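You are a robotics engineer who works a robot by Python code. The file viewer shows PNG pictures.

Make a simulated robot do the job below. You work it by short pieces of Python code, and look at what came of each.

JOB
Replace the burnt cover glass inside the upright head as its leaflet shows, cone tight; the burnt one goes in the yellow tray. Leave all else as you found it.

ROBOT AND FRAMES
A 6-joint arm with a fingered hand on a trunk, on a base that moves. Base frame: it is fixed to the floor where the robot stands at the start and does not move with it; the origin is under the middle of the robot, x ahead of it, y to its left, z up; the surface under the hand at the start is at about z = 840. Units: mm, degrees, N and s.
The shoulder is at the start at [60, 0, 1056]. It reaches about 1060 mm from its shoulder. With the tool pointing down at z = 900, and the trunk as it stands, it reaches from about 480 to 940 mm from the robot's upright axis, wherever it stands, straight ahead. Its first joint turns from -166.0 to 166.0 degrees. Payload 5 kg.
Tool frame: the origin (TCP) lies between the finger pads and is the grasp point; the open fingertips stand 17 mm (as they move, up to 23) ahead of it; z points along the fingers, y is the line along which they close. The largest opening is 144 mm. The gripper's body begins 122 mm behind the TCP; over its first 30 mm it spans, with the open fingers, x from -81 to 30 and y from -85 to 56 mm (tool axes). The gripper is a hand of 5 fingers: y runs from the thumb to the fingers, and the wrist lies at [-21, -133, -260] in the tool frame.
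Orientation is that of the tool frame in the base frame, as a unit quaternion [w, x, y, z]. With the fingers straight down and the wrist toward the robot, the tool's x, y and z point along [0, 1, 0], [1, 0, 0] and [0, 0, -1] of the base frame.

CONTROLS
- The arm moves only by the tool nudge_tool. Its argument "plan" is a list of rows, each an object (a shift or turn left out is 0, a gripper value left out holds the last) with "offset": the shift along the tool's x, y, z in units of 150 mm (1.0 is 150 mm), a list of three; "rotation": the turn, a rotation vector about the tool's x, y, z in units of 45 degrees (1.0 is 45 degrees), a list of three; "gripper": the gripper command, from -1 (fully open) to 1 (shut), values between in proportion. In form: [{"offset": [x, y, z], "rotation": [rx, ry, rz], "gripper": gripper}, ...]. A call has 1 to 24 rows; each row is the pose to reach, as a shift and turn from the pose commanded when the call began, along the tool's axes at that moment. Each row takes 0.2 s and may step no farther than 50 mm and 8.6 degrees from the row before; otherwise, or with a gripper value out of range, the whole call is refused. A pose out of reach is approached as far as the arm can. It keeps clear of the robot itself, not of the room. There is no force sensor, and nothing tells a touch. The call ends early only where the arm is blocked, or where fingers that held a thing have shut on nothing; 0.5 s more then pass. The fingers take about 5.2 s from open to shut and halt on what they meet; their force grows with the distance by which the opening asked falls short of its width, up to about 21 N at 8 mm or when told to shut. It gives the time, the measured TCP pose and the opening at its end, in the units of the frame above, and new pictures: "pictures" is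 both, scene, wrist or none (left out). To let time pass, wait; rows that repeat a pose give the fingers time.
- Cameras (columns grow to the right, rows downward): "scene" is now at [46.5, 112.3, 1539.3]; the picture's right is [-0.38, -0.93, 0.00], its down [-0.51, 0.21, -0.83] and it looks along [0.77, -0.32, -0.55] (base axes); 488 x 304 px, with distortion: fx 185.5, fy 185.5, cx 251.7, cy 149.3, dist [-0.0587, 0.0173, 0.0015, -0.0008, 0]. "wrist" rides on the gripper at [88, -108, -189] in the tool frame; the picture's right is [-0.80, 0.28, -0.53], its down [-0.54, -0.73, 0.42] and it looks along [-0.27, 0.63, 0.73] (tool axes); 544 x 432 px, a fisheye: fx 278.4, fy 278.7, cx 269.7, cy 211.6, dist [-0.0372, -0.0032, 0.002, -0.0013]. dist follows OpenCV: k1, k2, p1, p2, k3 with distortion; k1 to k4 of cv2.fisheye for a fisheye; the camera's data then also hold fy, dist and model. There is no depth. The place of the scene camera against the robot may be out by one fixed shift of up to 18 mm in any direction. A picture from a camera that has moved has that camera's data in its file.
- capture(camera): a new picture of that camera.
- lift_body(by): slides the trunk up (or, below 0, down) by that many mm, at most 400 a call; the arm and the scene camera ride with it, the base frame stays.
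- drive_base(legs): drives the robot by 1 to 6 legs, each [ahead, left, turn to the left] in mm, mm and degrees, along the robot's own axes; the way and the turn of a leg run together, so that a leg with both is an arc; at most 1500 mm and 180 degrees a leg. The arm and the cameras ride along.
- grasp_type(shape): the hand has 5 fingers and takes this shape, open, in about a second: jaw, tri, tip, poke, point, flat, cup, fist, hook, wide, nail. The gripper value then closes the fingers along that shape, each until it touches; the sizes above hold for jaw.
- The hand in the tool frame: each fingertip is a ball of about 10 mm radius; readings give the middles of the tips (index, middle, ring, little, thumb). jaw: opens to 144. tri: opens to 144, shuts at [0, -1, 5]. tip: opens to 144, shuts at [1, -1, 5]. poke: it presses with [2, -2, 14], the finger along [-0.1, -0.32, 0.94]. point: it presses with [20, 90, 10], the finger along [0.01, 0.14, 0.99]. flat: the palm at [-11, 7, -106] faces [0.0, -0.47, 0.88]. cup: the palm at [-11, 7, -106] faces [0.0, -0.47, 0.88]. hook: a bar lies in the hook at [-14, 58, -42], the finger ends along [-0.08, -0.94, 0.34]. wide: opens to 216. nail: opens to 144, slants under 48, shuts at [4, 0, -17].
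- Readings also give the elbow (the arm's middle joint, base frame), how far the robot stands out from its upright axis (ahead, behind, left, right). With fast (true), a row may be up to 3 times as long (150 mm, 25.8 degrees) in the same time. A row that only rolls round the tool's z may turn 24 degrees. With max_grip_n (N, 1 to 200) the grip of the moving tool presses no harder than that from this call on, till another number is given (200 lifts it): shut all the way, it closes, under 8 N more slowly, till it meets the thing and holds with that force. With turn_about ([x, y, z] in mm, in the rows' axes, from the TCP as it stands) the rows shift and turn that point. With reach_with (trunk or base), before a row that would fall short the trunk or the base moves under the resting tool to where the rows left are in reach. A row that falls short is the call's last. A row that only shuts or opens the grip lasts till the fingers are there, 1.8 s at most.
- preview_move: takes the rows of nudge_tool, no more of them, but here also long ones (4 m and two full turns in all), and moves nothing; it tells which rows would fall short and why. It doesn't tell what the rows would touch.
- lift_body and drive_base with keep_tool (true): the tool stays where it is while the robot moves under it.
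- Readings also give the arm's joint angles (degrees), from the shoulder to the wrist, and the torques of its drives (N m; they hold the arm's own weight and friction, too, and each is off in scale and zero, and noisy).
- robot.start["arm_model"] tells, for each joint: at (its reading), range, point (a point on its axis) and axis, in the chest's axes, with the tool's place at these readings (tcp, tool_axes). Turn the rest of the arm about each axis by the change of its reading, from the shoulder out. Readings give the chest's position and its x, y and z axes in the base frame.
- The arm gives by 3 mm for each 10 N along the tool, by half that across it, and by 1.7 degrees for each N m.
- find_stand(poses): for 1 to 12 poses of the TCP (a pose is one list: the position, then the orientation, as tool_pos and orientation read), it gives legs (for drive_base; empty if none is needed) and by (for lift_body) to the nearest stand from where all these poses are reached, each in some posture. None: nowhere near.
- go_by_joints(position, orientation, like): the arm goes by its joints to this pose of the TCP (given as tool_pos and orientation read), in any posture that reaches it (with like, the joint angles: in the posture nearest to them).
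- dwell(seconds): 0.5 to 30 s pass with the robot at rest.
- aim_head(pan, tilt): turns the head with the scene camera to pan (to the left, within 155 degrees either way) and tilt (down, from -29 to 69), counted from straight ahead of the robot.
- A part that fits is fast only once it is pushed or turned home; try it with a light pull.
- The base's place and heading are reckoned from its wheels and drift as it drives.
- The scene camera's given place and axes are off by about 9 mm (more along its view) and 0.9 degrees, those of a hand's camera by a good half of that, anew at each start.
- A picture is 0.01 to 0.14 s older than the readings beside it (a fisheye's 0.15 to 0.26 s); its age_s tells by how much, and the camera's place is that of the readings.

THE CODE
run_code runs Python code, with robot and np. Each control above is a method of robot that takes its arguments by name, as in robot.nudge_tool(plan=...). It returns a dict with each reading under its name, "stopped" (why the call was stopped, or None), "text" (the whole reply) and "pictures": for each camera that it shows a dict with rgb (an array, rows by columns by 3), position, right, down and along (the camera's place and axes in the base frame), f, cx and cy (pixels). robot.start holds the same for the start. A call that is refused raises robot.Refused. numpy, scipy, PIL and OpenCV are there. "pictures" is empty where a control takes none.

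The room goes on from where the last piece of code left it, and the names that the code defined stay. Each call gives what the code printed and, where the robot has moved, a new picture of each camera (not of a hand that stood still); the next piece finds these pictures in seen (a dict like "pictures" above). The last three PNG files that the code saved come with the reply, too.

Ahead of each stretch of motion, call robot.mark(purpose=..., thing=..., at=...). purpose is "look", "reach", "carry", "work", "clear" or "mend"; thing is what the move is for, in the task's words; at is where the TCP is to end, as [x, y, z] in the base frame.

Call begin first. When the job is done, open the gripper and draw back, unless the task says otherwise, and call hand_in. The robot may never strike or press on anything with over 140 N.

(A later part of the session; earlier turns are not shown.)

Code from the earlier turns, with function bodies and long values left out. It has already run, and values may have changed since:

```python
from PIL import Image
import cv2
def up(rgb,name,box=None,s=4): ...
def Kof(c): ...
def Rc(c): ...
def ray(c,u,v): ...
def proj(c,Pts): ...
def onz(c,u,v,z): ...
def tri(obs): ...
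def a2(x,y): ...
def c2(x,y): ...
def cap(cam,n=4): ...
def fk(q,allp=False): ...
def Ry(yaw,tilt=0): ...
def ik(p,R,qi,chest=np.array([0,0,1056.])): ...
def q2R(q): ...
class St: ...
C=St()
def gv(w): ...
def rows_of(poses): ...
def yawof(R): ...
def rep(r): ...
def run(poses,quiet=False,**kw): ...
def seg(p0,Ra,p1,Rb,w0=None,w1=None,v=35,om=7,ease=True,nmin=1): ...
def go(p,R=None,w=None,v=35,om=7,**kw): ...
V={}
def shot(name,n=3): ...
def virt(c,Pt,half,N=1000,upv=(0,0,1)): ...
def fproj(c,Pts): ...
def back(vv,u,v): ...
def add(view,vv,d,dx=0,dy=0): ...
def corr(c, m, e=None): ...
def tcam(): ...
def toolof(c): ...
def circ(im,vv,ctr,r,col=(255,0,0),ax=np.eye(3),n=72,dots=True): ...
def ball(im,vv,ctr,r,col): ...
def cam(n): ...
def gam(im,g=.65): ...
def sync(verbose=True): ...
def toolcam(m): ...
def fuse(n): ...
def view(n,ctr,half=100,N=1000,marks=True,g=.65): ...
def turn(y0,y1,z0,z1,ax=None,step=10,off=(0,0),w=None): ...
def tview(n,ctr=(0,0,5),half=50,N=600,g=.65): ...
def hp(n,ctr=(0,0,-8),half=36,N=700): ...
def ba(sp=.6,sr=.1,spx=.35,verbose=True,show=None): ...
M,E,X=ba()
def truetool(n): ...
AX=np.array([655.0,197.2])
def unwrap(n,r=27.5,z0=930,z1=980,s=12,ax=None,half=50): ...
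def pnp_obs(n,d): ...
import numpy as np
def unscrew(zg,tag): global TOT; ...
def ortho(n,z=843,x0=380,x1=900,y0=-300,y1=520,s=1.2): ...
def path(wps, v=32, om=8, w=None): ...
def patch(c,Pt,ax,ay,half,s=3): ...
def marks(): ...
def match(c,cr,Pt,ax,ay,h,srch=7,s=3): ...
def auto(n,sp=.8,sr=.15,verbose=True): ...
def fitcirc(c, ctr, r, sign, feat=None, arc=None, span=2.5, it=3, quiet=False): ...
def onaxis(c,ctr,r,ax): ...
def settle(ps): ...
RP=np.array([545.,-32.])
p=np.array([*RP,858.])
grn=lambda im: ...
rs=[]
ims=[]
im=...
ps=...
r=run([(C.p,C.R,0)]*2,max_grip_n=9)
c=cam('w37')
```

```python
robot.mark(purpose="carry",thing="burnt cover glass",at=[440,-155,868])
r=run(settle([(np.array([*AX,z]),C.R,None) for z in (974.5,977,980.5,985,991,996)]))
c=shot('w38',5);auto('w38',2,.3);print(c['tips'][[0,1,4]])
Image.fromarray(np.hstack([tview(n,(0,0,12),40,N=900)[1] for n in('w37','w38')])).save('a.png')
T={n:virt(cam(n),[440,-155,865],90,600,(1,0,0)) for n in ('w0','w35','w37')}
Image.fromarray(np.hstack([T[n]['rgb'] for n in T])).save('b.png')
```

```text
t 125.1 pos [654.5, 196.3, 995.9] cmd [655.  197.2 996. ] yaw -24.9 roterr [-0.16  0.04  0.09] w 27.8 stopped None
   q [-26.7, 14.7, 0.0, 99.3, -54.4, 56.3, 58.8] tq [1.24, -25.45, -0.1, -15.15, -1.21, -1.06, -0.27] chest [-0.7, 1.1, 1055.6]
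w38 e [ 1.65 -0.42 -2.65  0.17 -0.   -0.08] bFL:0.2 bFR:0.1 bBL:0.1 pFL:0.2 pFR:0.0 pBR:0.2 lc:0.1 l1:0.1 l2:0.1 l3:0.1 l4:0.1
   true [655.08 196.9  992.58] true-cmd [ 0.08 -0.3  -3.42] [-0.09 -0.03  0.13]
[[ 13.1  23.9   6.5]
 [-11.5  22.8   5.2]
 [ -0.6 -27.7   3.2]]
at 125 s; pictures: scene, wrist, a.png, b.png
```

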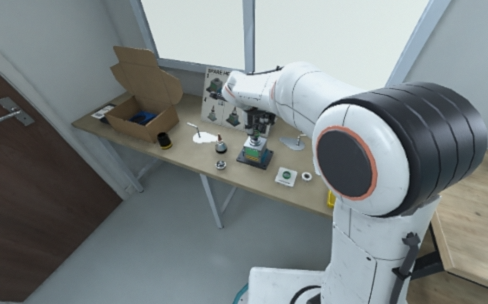

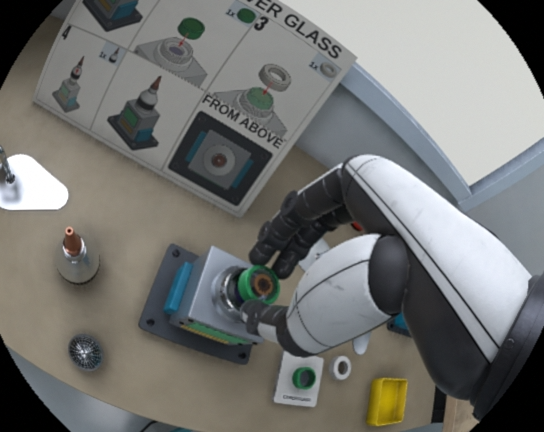

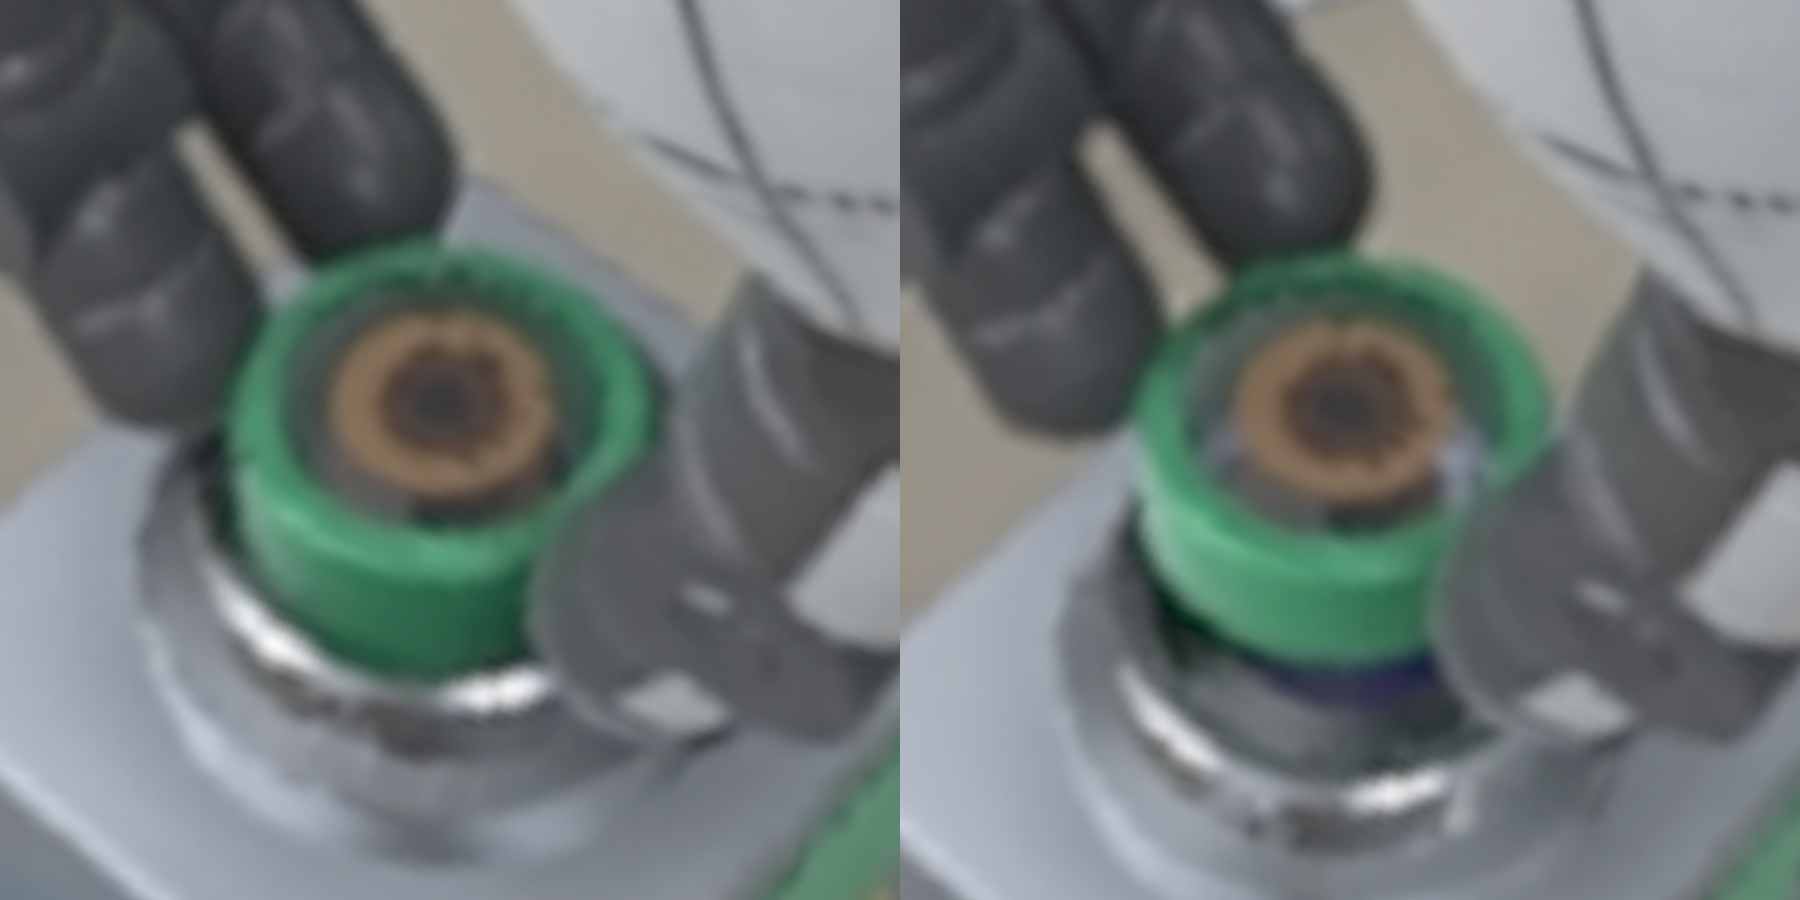

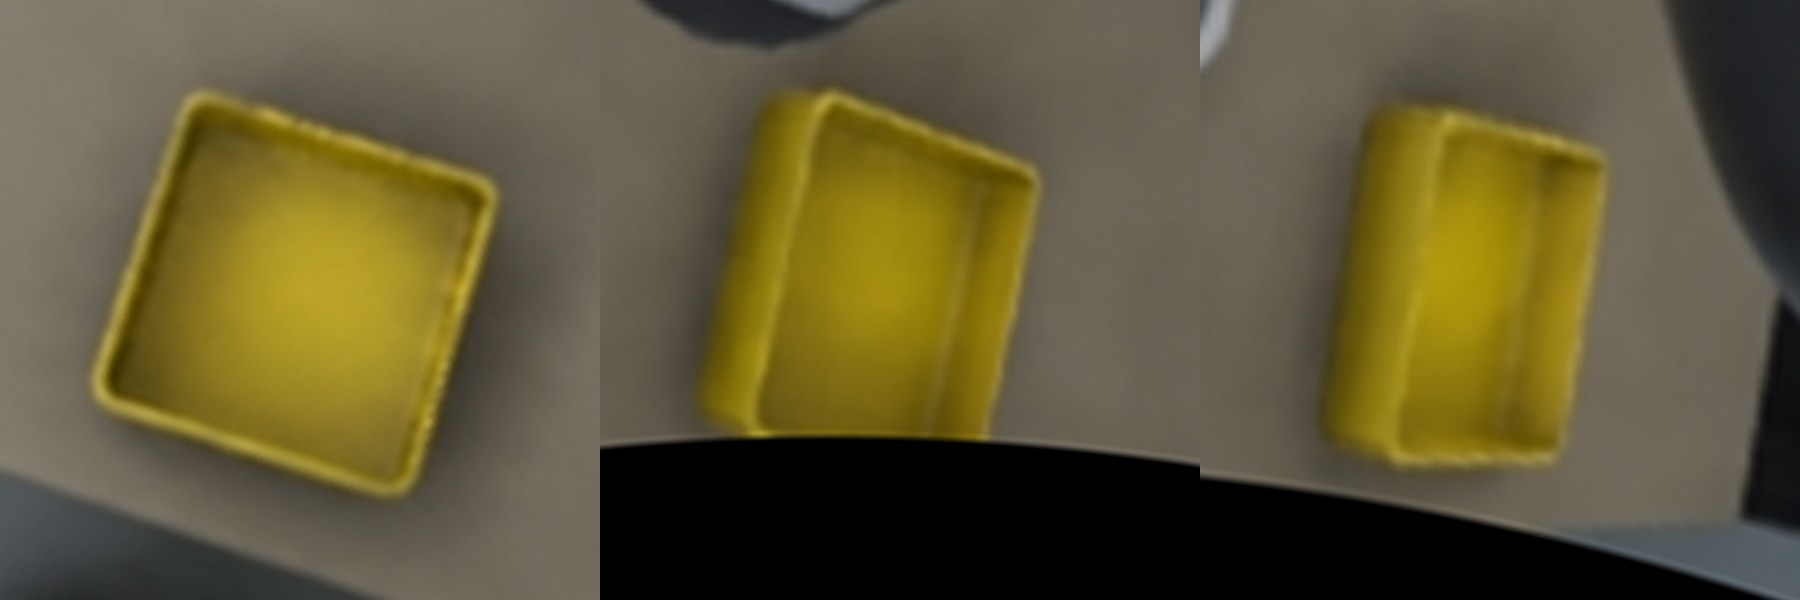

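```python
TC={}
for k,(a,b,d) in dict(BL=((196,94),(826,94),(1447,114)),BR=((496,186),(1037,174),(1606,155)),FR=((405,495),None,(1555,458)),FL=((96,397),(752,432),(1392,462))).items():
    ob=[(T[n],u[0]-600*i,u[1]) for i,(n,u) in enumerate(zip(T,(a,b,d))) if u]
    TC[k],e=tri(ob);print(k,TC[k],np.round(e,1))
TM=np.mean(list(TC.values()),0);print(TM,np.linalg.norm(TC['BL']-TC['BR']),np.linalg.norm(TC['BL']-TC['FL']),np.degrees(np.arctan2(*(TC['BL']-TC['FL'])[1::-1])))
def plane_view(n,x,s=6):
    c=toolcam(M);c['rgb']=V[n]['rgb'];ys=np.arange(-90,90,1/s);zs=np.arange(-70,30,1/s);yy,zz=np.meshgrid(ys,zs)
    uv=fproj(c,np.c_[np.full(yy.size,x),yy.ravel(),zz.ravel()]).astype(np.float32).reshape(*yy.shape,2)
    im=gam(cv2.remap(c['rgb'],uv[...,0],uv[...,1],cv2.INTER_CUBIC),.55)
    for y in range(-80,90,20):
        for z in range(-60,30,20):
            pt=(int((y+90)*s),int((z+70)*s));cv2.circle(im,pt,2,(255,0,0),-1);cv2.putText(im,'%d,%d'%(y,z),pt,0,.35,(255,0,0))
    for t in V[n]['tips'][[0,4]]: cv2.circle(im,(int((t[1]+90)*s),int((t[2]+70)*s)),5,(0,255,0),1)
    return im
Image.fromarray(np.vstack([plane_view('w38',0),plane_view('w38',13)])).save('a.png')
q=C.last['joint angles']
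for y in (-63,-18,27,-108):
    qq,e=ik(np.array([*TM[:2],875]),Ry(y),q);print(y,qq,round(e,1))
```

```text
BL [ 502.27 -123.27  867.89] [0.2 0.2 0.4]
BR [ 474.39 -214.06  867.67] [0.6 0.4 0.3]
FR [ 381.03 -185.44  866.98] [0.9 0.9]
FL [409.83 -94.61 868.06] [0.6 0.9 1.5]
[ 441.88 -154.35  867.65] 94.9751180186653 96.7847983020292 -17.228297087105833
-63 [  8.53  -6.14   0.   143.83 -70.59  39.84  93.33] 0.0
-18 [ 28.21  -9.68   0.   147.    41.01  10.32 -54.06] 2.7
27 [  40.57    1.96    0.    135.05   42.99   49.16 -123.1 ] 0.0
-108 [  3.01   8.15   0.   127.47 -61.46  73.61 109.85] 0.0
at 125 s; pictures: a.png
```

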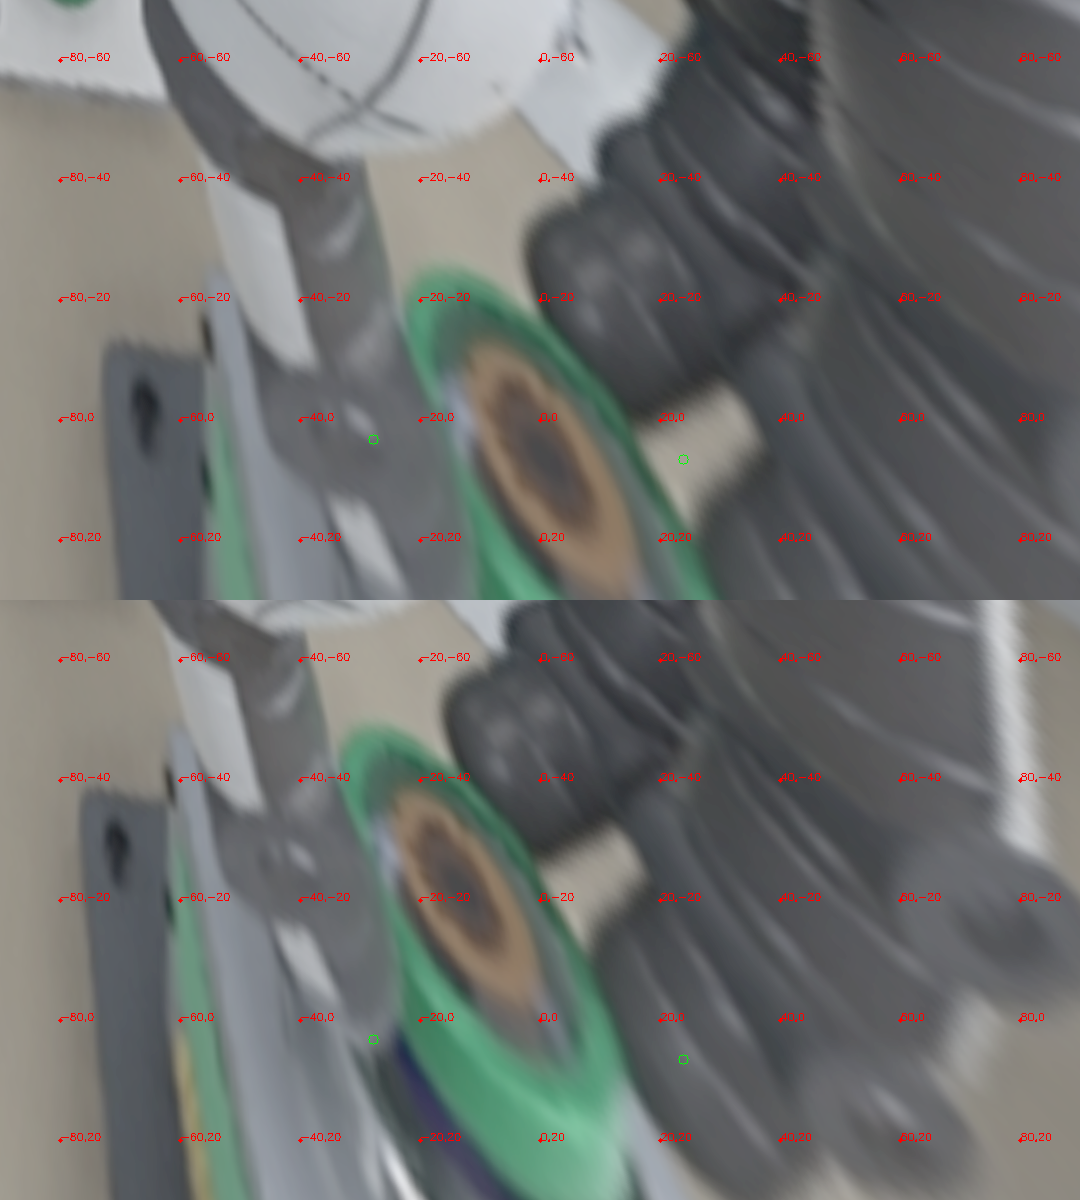

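```python
Rt_=Ry(-62);TP=TM[:2]-7*Rt_[:2,1]
robot.mark(purpose="carry",thing="burnt cover glass",at=[*TP,866])
ps=path([(600,90,998,-35),(480,-95,950,-56),(*TP,910,-62),(*TP,895,-62)],v=28)
t=robot.preview_move(plan=rows_of(ps+[(np.array([*TP,865]),Rt_,None)]))['text'];print(len(ps),t)
assert 'every row is in reach' in t
r=run(settle(ps))
c=shot('w39',5);auto('w39',2,.3);print(c['tips'][[0,1,4]])
vv,im=view('w39',[*TM[:2],868],90,900)
for k in TC: cv2.circle(im,tuple(np.round(fproj(vv,TC[k])[0]).astype(int).tolist()),4,(255,0,0),1)
Image.fromarray(im).save('a.png')
```

```text
17 every row is in reach
fingertips at the last pose, as now bent (base frame): [[461.0, -163.0, 859.0], [439.0, -174.0, 860.0], [404.0, -160.0, 958.0], [388.0, -166.0, 966.0], [426.0, -125.0, 861.0]]
t 129.9 pos [438.2, -148.9, 895.3] cmd [ 438.59 -148.16  895.  ] yaw -62.1 roterr [-0.11 -0.03 -0.09] w 30.0 stopped None
   q [7.9, -10.2, 0.0, 143.9, -66.4, 42.1, 86.6] tq [2.21, -12.38, 0.33, -12.26, -1.02, -0.39, -0.29] chest [-0.3, 0.5, 1055.9]
w39 e [ 0.43  0.61  0.66 -0.02 -0.11  0.11] pFR:0.1 pBR:0.1
   true [ 438.85 -147.86  896.03] true-cmd [0.26 0.3  1.03] [ 0.03 -0.08 -0.03]
[[ 11.9  23.2   5.5]
 [-12.   24.2   4.9]
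 [  0.8 -26.    3.8]]
at 130 s; pictures: scene, wrist, a.png
```

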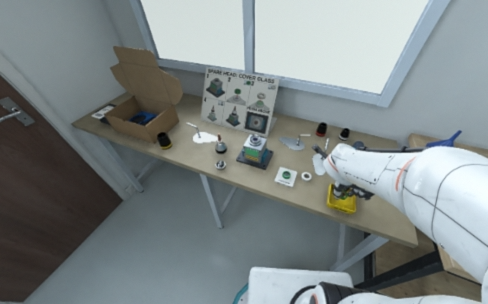

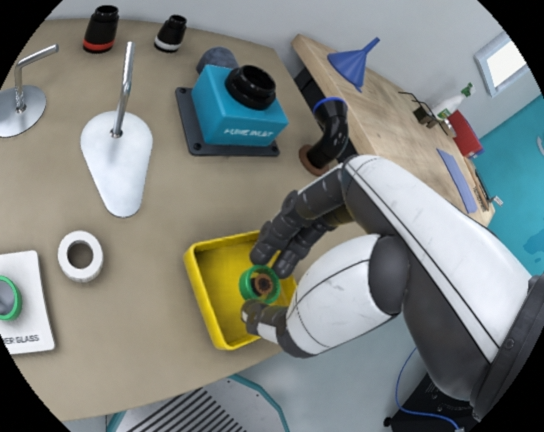

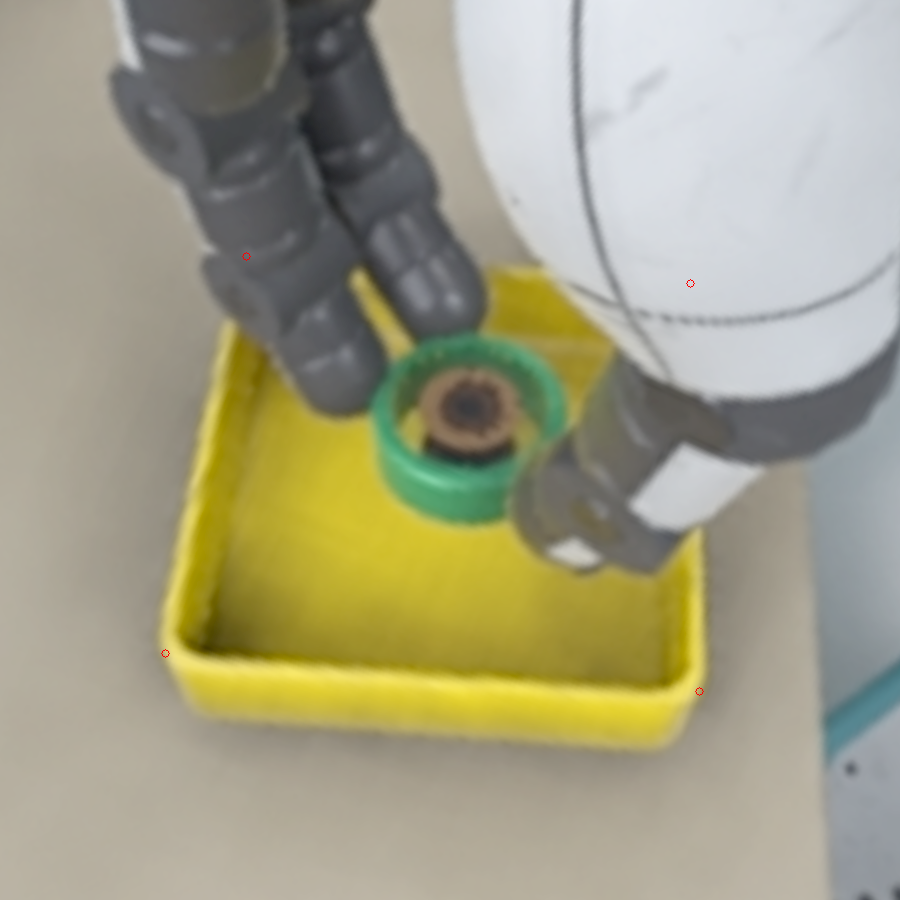

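```python
r=run([(np.array([*TP,z]),Rt_,None) for z in (888,880,873,868,865.5,864.5)])
c=shot('w40',3)
robot.mark(purpose="clear",thing="burnt cover glass",at=[*TP,905])
r=run([(C.p,C.R,45)]*2);assert r['width']>40
c=shot('w41',3)
r=run(seg(C.p,C.R,[*TP,905],C.R,v=14))
c=shot('w42',3)
Image.fromarray(np.hstack([view(n,[*TM[:2],860],90,600)[1] for n in('w40','w41','w42')])).save('a.png')
GP=np.array([544.5,55.5])
q=C.last['joint angles']
for y in (-62,-45,-25,-10):
    for P_ in (GP,RP):
        qq,e=ik(np.array([*P_,862]),Ry(y),q);print(y,P_,qq,round(e,1))
```

```text
t 131.2 pos [438.2, -147.4, 863.4] cmd [ 438.59 -148.16  864.5 ] yaw -62.1 roterr [ 0.    0.   -0.09] w 30.0 stopped None
   q [7.8, -5.7, 0.0, 145.3, -72.7, 38.5, 96.4] tq [0.9, -14.78, 0.02, -11.47, -0.94, -0.08, -0.14] chest [-0.2, 0.5, 1055.9]
t 133.1 pos [438.7, -148.8, 864.4] cmd [ 438.59 -148.16  864.5 ] yaw -62.1 roterr [-0.11 -0.03 -0.09] w 44.5 stopped None
   q [7.8, -5.8, 0.0, 145.3, -72.7, 38.6, 96.4] tq [1.63, -13.46, 0.17, -11.13, -0.77, 0.04, -0.18] chest [-0.2, 0.5, 1055.9]
t 134.3 pos [438.8, -148.6, 904.8] cmd [ 438.59 -148.16  905.  ] yaw -62.1 roterr [-0.11 -0.03 -0.09] w 44.3 stopped None
   q [7.8, -11.4, 0.0, 143.4, -64.9, 43.2, 83.9] tq [0.86, -13.32, -0.47, -12.89, -0.83, -0.41, -0.09] chest [-0.3, 0.5, 1055.9]
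-62 [544.5  55.5] [-22.    13.81   0.   122.26 -65.89  60.55 102.27] 0.0
-62 [545. -32.] [-10.59  10.64   0.   126.6  -68.25  52.32  99.52] 0.0
-45 [544.5  55.5] [-19.71   9.03   0.   128.72 -69.67  46.74  97.36] 0.0
-45 [545. -32.] [ -7.13   6.34   0.   132.18 -71.71  37.76  93.83] 0.0
-25 [544.5  55.5] [-14.59   4.68   0.   134.24 -72.75  28.88  89.34] 0.0
-25 [545. -32.] [ -0.79   3.1    0.   136.16 -71.83  19.1   82.45] 0.0
-10 [544.5  55.5] [ -9.34   2.95   0.   136.33 -69.15  14.62  76.95] 0.0
-10 [545. -32.] [  4.88   2.54   0.   136.82 -40.69   5.62  41.88] 0.0
at 134 s; pictures: scene, wrist, a.png
```

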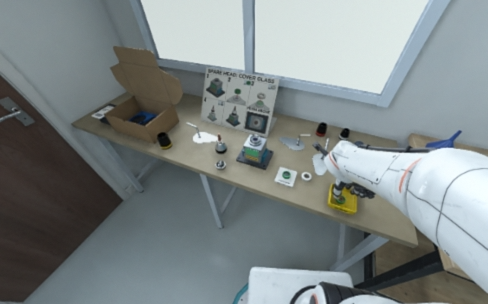

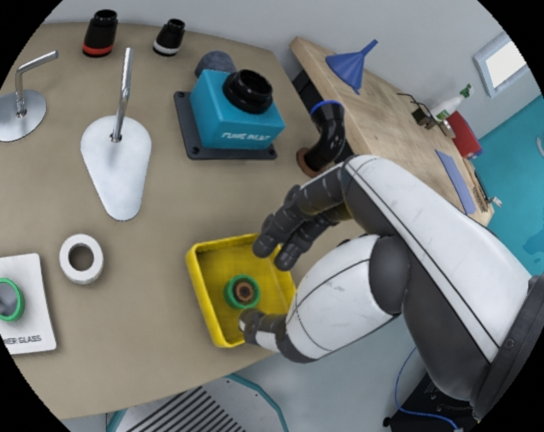

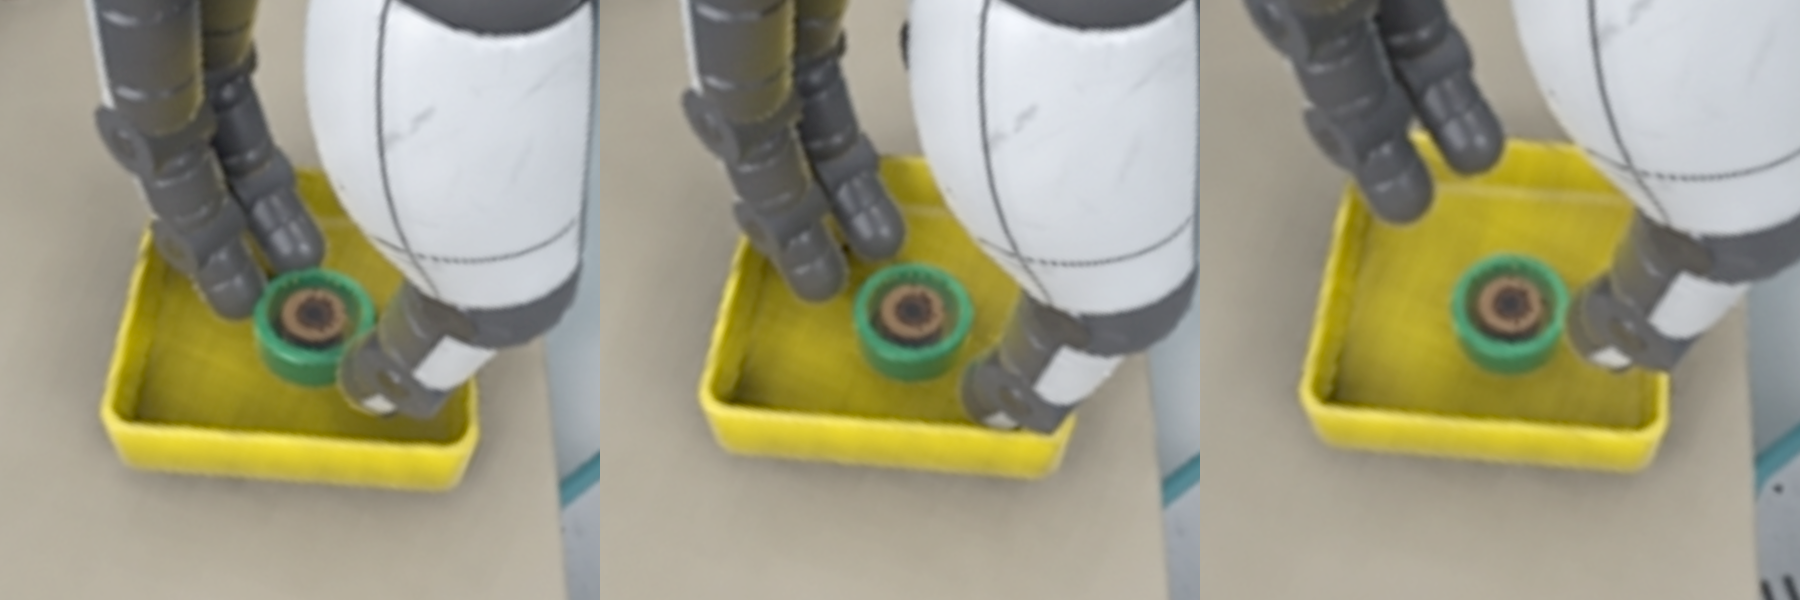

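```python
robot.mark(purpose="reach",thing="new cover glass",at=[*GP,863.3])
ps=path([(470,-80,925,-50),(530,35,915,-29),(*GP,890,-25),(*GP,876,-25)],v=28,w=54)+[(np.array([*GP,z]),Ry(-25),None) for z in (869,865,863.3,863.3,863.3)]
r=run(ps)
c=shot('w43',5);auto('w43')
c=cam('w43');print(onaxis(c,*fitcirc(c,[*GP,860.7],14,1,grn),GP))
Image.fromarray(tview('w43',(0,0,8),50,N=900)[1]).save('a.png')
```

```text
t 137.7 pos [544.4, 55.9, 865.9] cmd [544.5  55.5 863.3] yaw -25.0 roterr [ 0.06 -0.1  -0.  ] w 53.8 stopped None
   q [-14.5, 4.0, 0.0, 134.2, -71.5, 29.0, 87.9] tq [1.34, -16.26, -0.24, -10.23, -0.37, -0.3, -0.22] chest [-0.1, 0.9, 1055.9]
w43 e [-0.71 -0.22  0.02 -0.12 -0.16  0.06] bFL:0.9 bFR:1.2 bBR:0.4 pFL:0.4 pBL:0.2 lc:0.2 l3:0.8 s1:0.6 s2:0.6 s3:0.3 s4:0.6
   true [544.84  55.85 865.66] true-cmd [0.34 0.35 2.36] [ 0.02 -0.06  0.05]
circle [544.69  54.86 860.7 ] r 14.11 n 90 mad 0.11
(array([544.44,  55.48, 861.68]), np.float64(14.0421568518597))
at 138 s; pictures: scene, wrist, a.png
```

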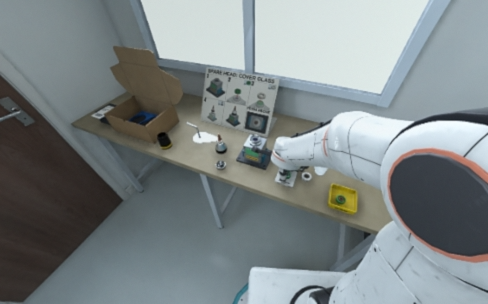

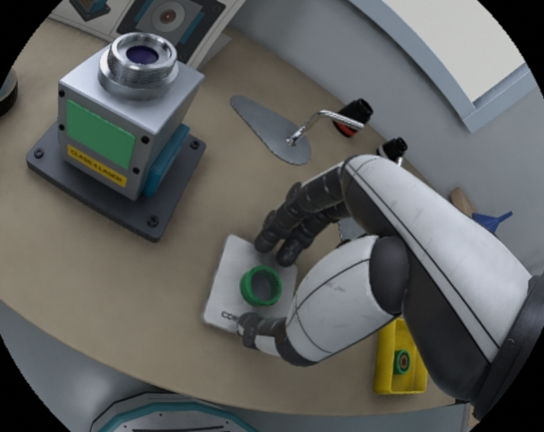

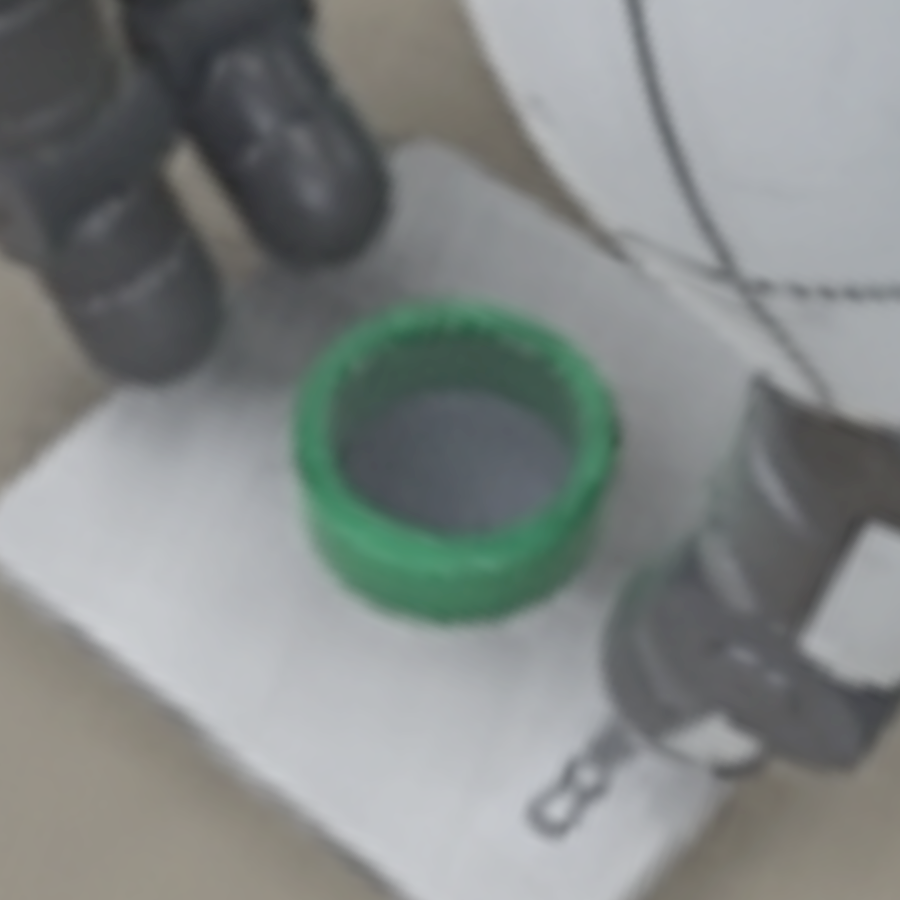

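```python
p=np.array([*GP,864.7])
r=run([(p,C.R,None),(p,C.R,0),(p,C.R,0)],max_grip_n=9)
c=shot('w44',5);auto('w44');print(c['tips'][[0,1,4]])
def tc(n):
    c=toolcam(M);c['rgb']=V[n]['rgb'];return c
for n in ('w36','w37','w38','w39','w43','w44'):
    print(n,end=' ');fitcirc(tc(n),[0,0,4],14,1,grn)
Image.fromarray(np.hstack([tview(n,(0,0,8),40,N=900)[1] for n in('w37','w44')])).save('a.png')
vv,im=view('w43',[*AX,955],35,1000,False,.9)
for z,r_,col in ((959,23,(0,0,255)),(959,18.5,(255,0,0)),(955,18.5,(0,255,0))): circ(im,vv,[*AX,z],r_,col,n=60)
Image.fromarray(im).save('b.png')
```

```text
t 139.9 pos [544.6, 55.6, 866.0] cmd [544.5  55.5 864.7] yaw -25.0 roterr [-0.04 -0.16 -0.  ] w 33.8 stopped None
   q [-14.5, 4.0, 0.0, 134.2, -71.6, 29.1, 87.9] tq [1.13, -17.08, 0.16, -11.46, -0.47, -0.31, -0.17] chest [0.0, 0.9, 1055.9]
w44 e [-0.77 -0.27 -0.29 -0.11 -0.11  0.07] bFL:0.9 bFR:1.2 bBR:0.5 pFL:0.5 pBL:0.1 l3:0.8 s1:0.6 s2:0.4 s3:0.4 s4:0.6
   true [544.93  55.48 865.39] true-cmd [ 0.43 -0.02  0.69] [-0.06 -0.03  0.01]
[[ 11.8  29.    5.1]
 [-12.   21.7   6.4]
 [  1.5 -27.2   3.8]]
w36 circle [0.25 0.51 4.  ] r 13.94 n 90 mad 0.11
w37 circle [0.87 0.58 4.  ] r 13.63 n 90 mad 0.20
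w38 circle [0.9  0.01 4.  ] r 13.71 n 90 mad 0.20
w39 circle [0.8  0.54 4.  ] r 13.45 n 90 mad 0.43
w43 circle [-0.5 -0.2  4. ] r 14.04 n 90 mad 0.12
w44 circle [0.78 1.01 4.  ] r 14.00 n 90 mad 0.11
at 140 s; pictures: scene, wrist, a.png, b.png
```

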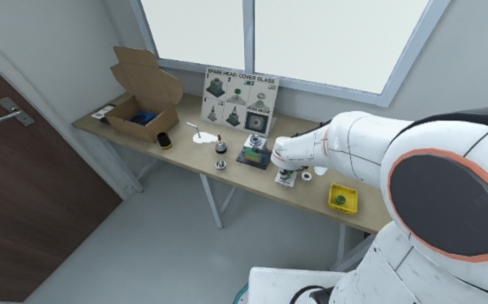

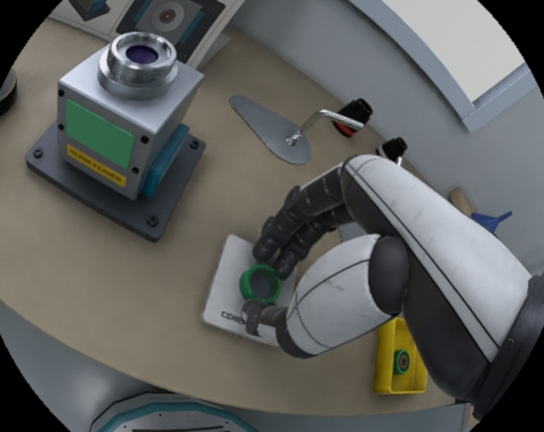

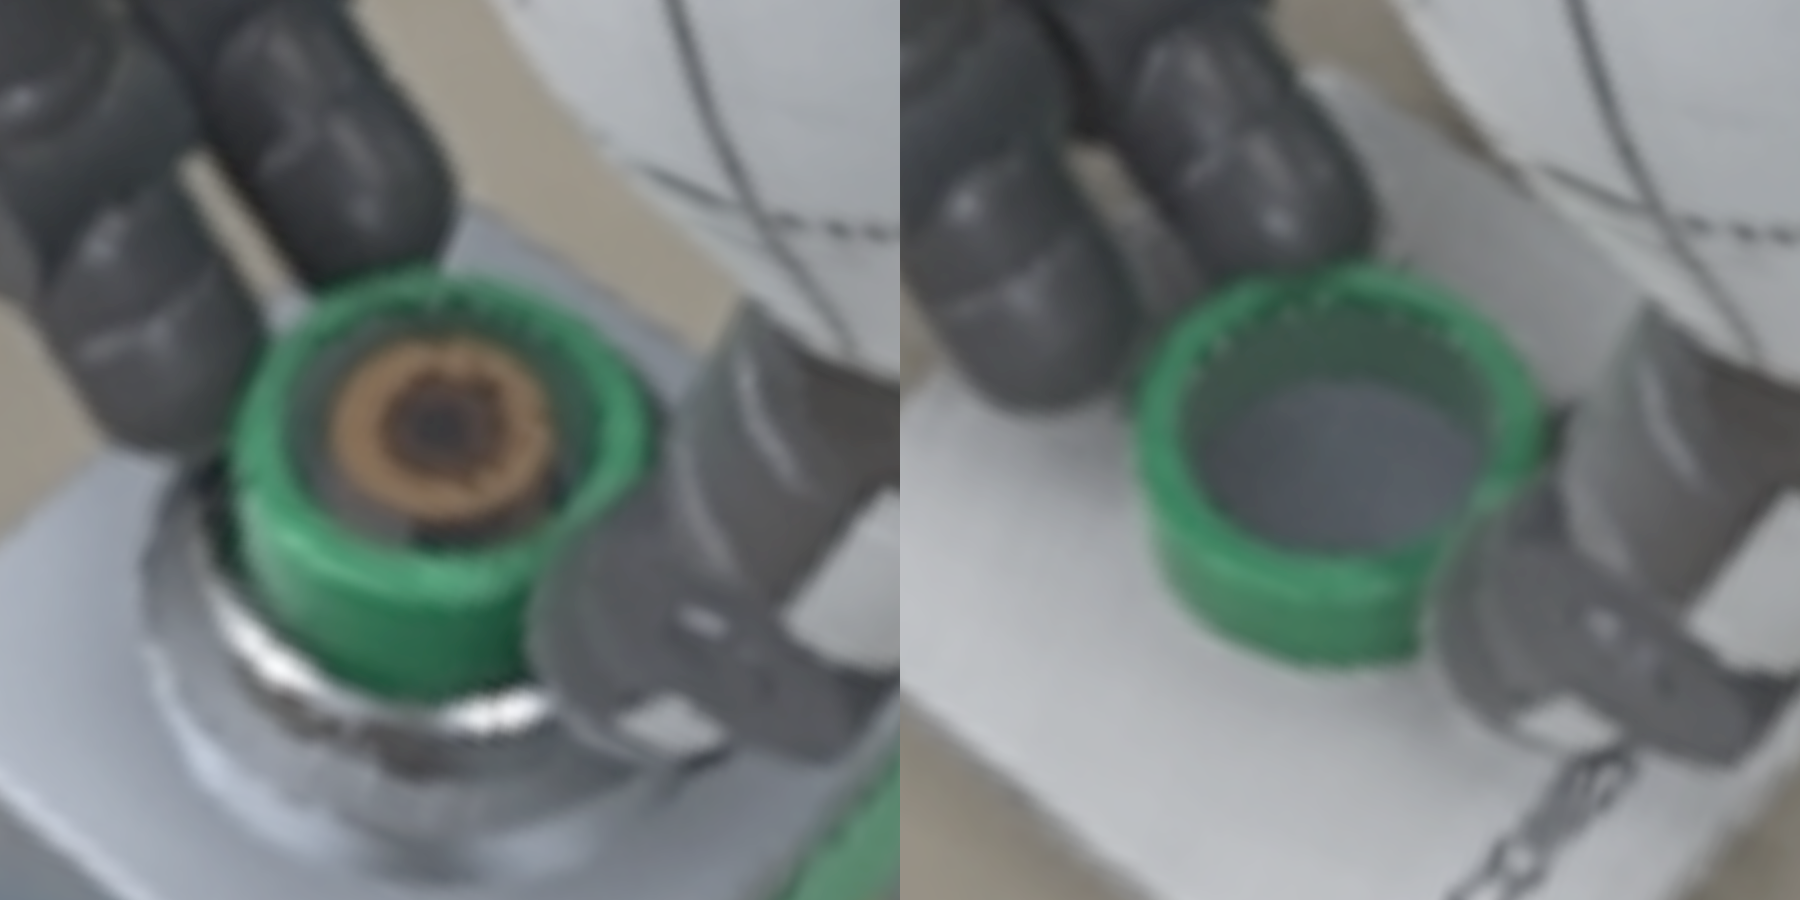

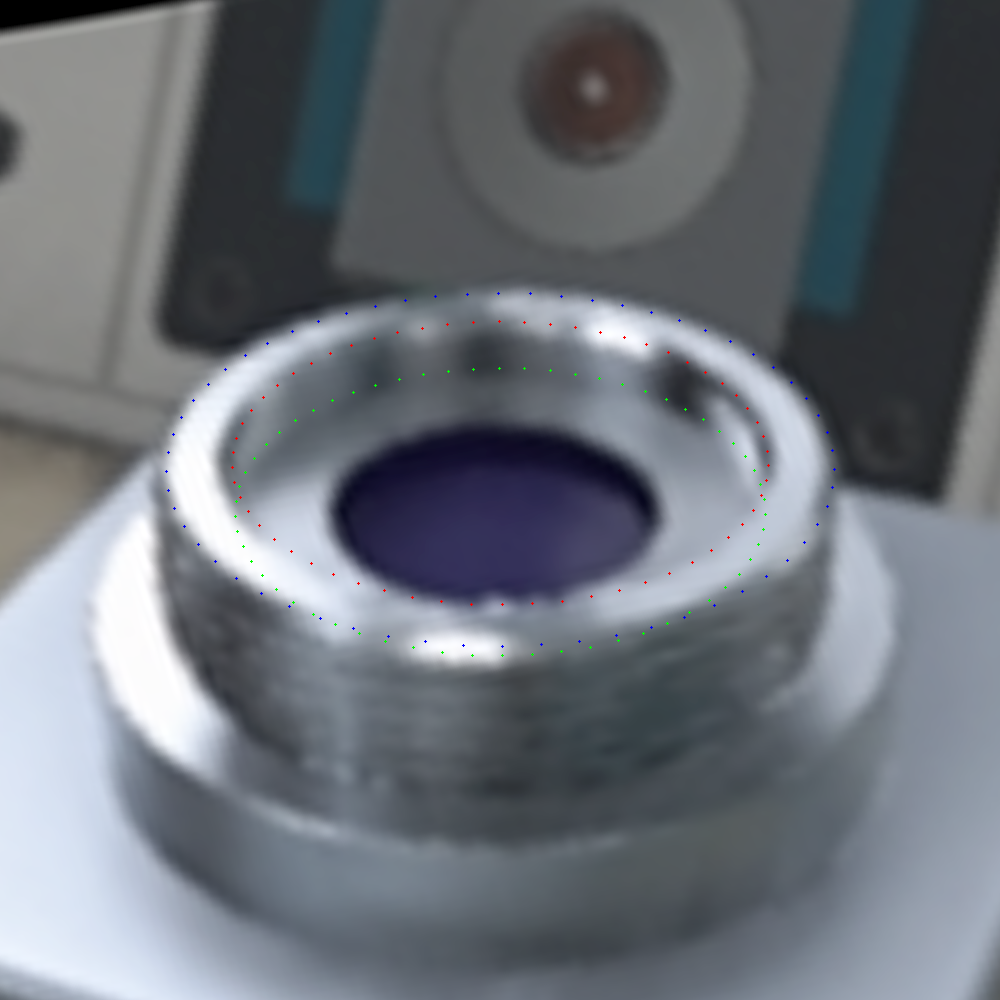

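```python
robot.mark(purpose="carry",thing="new cover glass",at=[*AX,973])
p=np.array([*GP,866.7])
r=run([(p,C.R,0),(p,C.R,0),(p,C.R,0)])
c=shot('w45',5);auto('w45');print(c['tips'][[0,1,4]])
fitcirc(tc('w45'),[0,0,4],14,1,grn)
Image.fromarray(np.hstack([tview(n,(0,0,8),40,N=900)[1] for n in('w44','w45')])).save('a.png')
```

```text
t 140.9 pos [544.5, 56.2, 866.1] cmd [544.5  55.5 866.7] yaw -25.0 roterr [-0.04 -0.16 -0.  ] w 34.6 stopped None
   q [-14.6, 3.8, 0.0, 134.4, -71.5, 29.2, 87.8] tq [1.57, -18.8, 0.0, -12.99, -0.48, -0.26, -0.16] chest [0.1, 0.9, 1055.9]
w45 e [-0.09  0.38  0.29 -0.04 -0.06 -0.01] bFL:0.8 bFR:1.3 bBR:0.4 pFL:0.6 pBL:0.1 lc:0.1 l3:1.0 s1:0.5 s2:0.6 s3:0.4 s4:0.6
   true [544.14  55.49 865.98] true-cmd [-0.36 -0.01 -0.72] [-0.05 -0.14 -0.01]
[[ 11.8  29.    5.1]
 [-12.5  21.3   5.2]
 [  0.1 -28.8   3.6]]
circle [ 0.57 -0.82  4.  ] r 13.84 n 90 mad 0.20
at 141 s; pictures: scene, wrist, a.png
```

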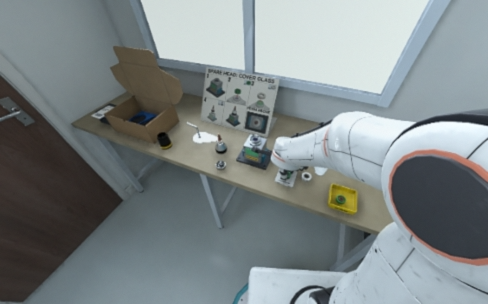

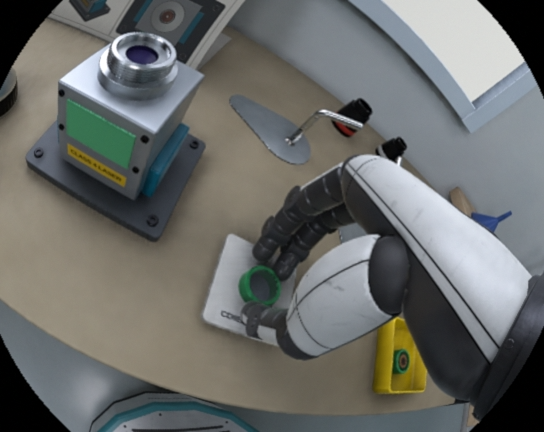

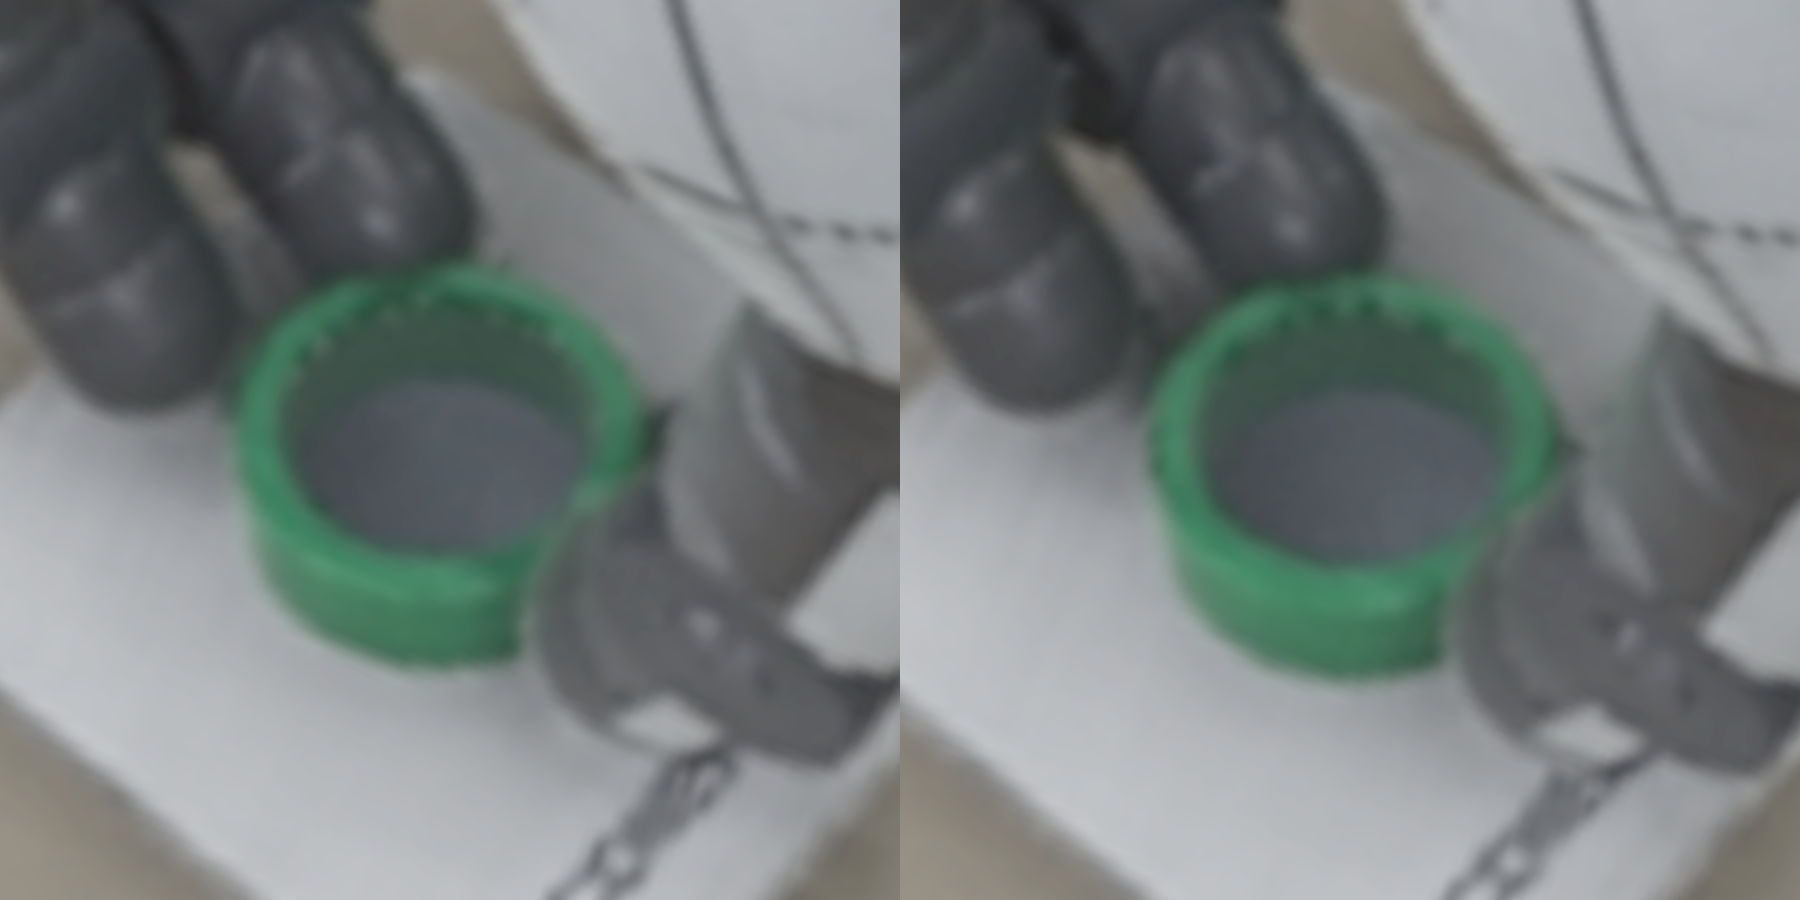

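```python
robot.mark(purpose="mend",thing="new cover glass",at=[*GP,866])
p=np.array([*GP,866.0])
r=run([(p,C.R,None),(p,C.R,46)])
r=run([(p,C.R,0),(p,C.R,0)],max_grip_n=9)
c=shot('w46',5);auto('w46');print(c['tips'][[0,1,4]])
fitcirc(tc('w46'),[0,0,4],14,1,grn)
Image.fromarray(np.hstack([tview(n,(0,0,8),40,N=900)[1] for n in('w38','w46')])).save('a.png')
```

```text
t 142.6 pos [544.7, 56.2, 866.2] cmd [544.5  55.5 866. ] yaw -25.0 roterr [-0.04 -0.16 -0.  ] w 46.9 stopped None
   q [-14.5, 3.8, 0.0, 134.3, -71.4, 29.2, 87.7] tq [1.19, -17.85, 0.0, -12.49, -0.55, -0.36, -0.25] chest [0.1, 0.9, 1055.9]
t 144.7 pos [544.7, 56.2, 866.4] cmd [544.5  55.5 866. ] yaw -25.0 roterr [-0.04 -0.16 -0.  ] w 27.4 stopped None
   q [-14.6, 3.8, 0.0, 134.3, -71.5, 29.2, 87.8] tq [1.33, -18.16, 0.34, -12.09, -0.63, -0.32, -0.18] chest [0.1, 0.9, 1055.9]
w46 e [-0.01  0.27  0.29 -0.05 -0.03  0.01] bFL:0.8 bFR:1.2 bBR:0.4 pFL:0.4 pBL:0.0 lc:0.2 l3:0.8 s1:0.4 s2:0.6 s3:0.4 s4:0.6
   true [544.36  55.45 866.33] true-cmd [-0.14 -0.05  0.33] [-0.06 -0.15 -0.  ]
[[ 11.5  22.9   6. ]
 [-12.2  23.6   5.1]
 [ -0.1 -27.4   4.1]]
circle [0.66 0.19 4.  ] r 13.96 n 90 mad 0.13
at 145 s; pictures: scene, wrist, a.png
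```

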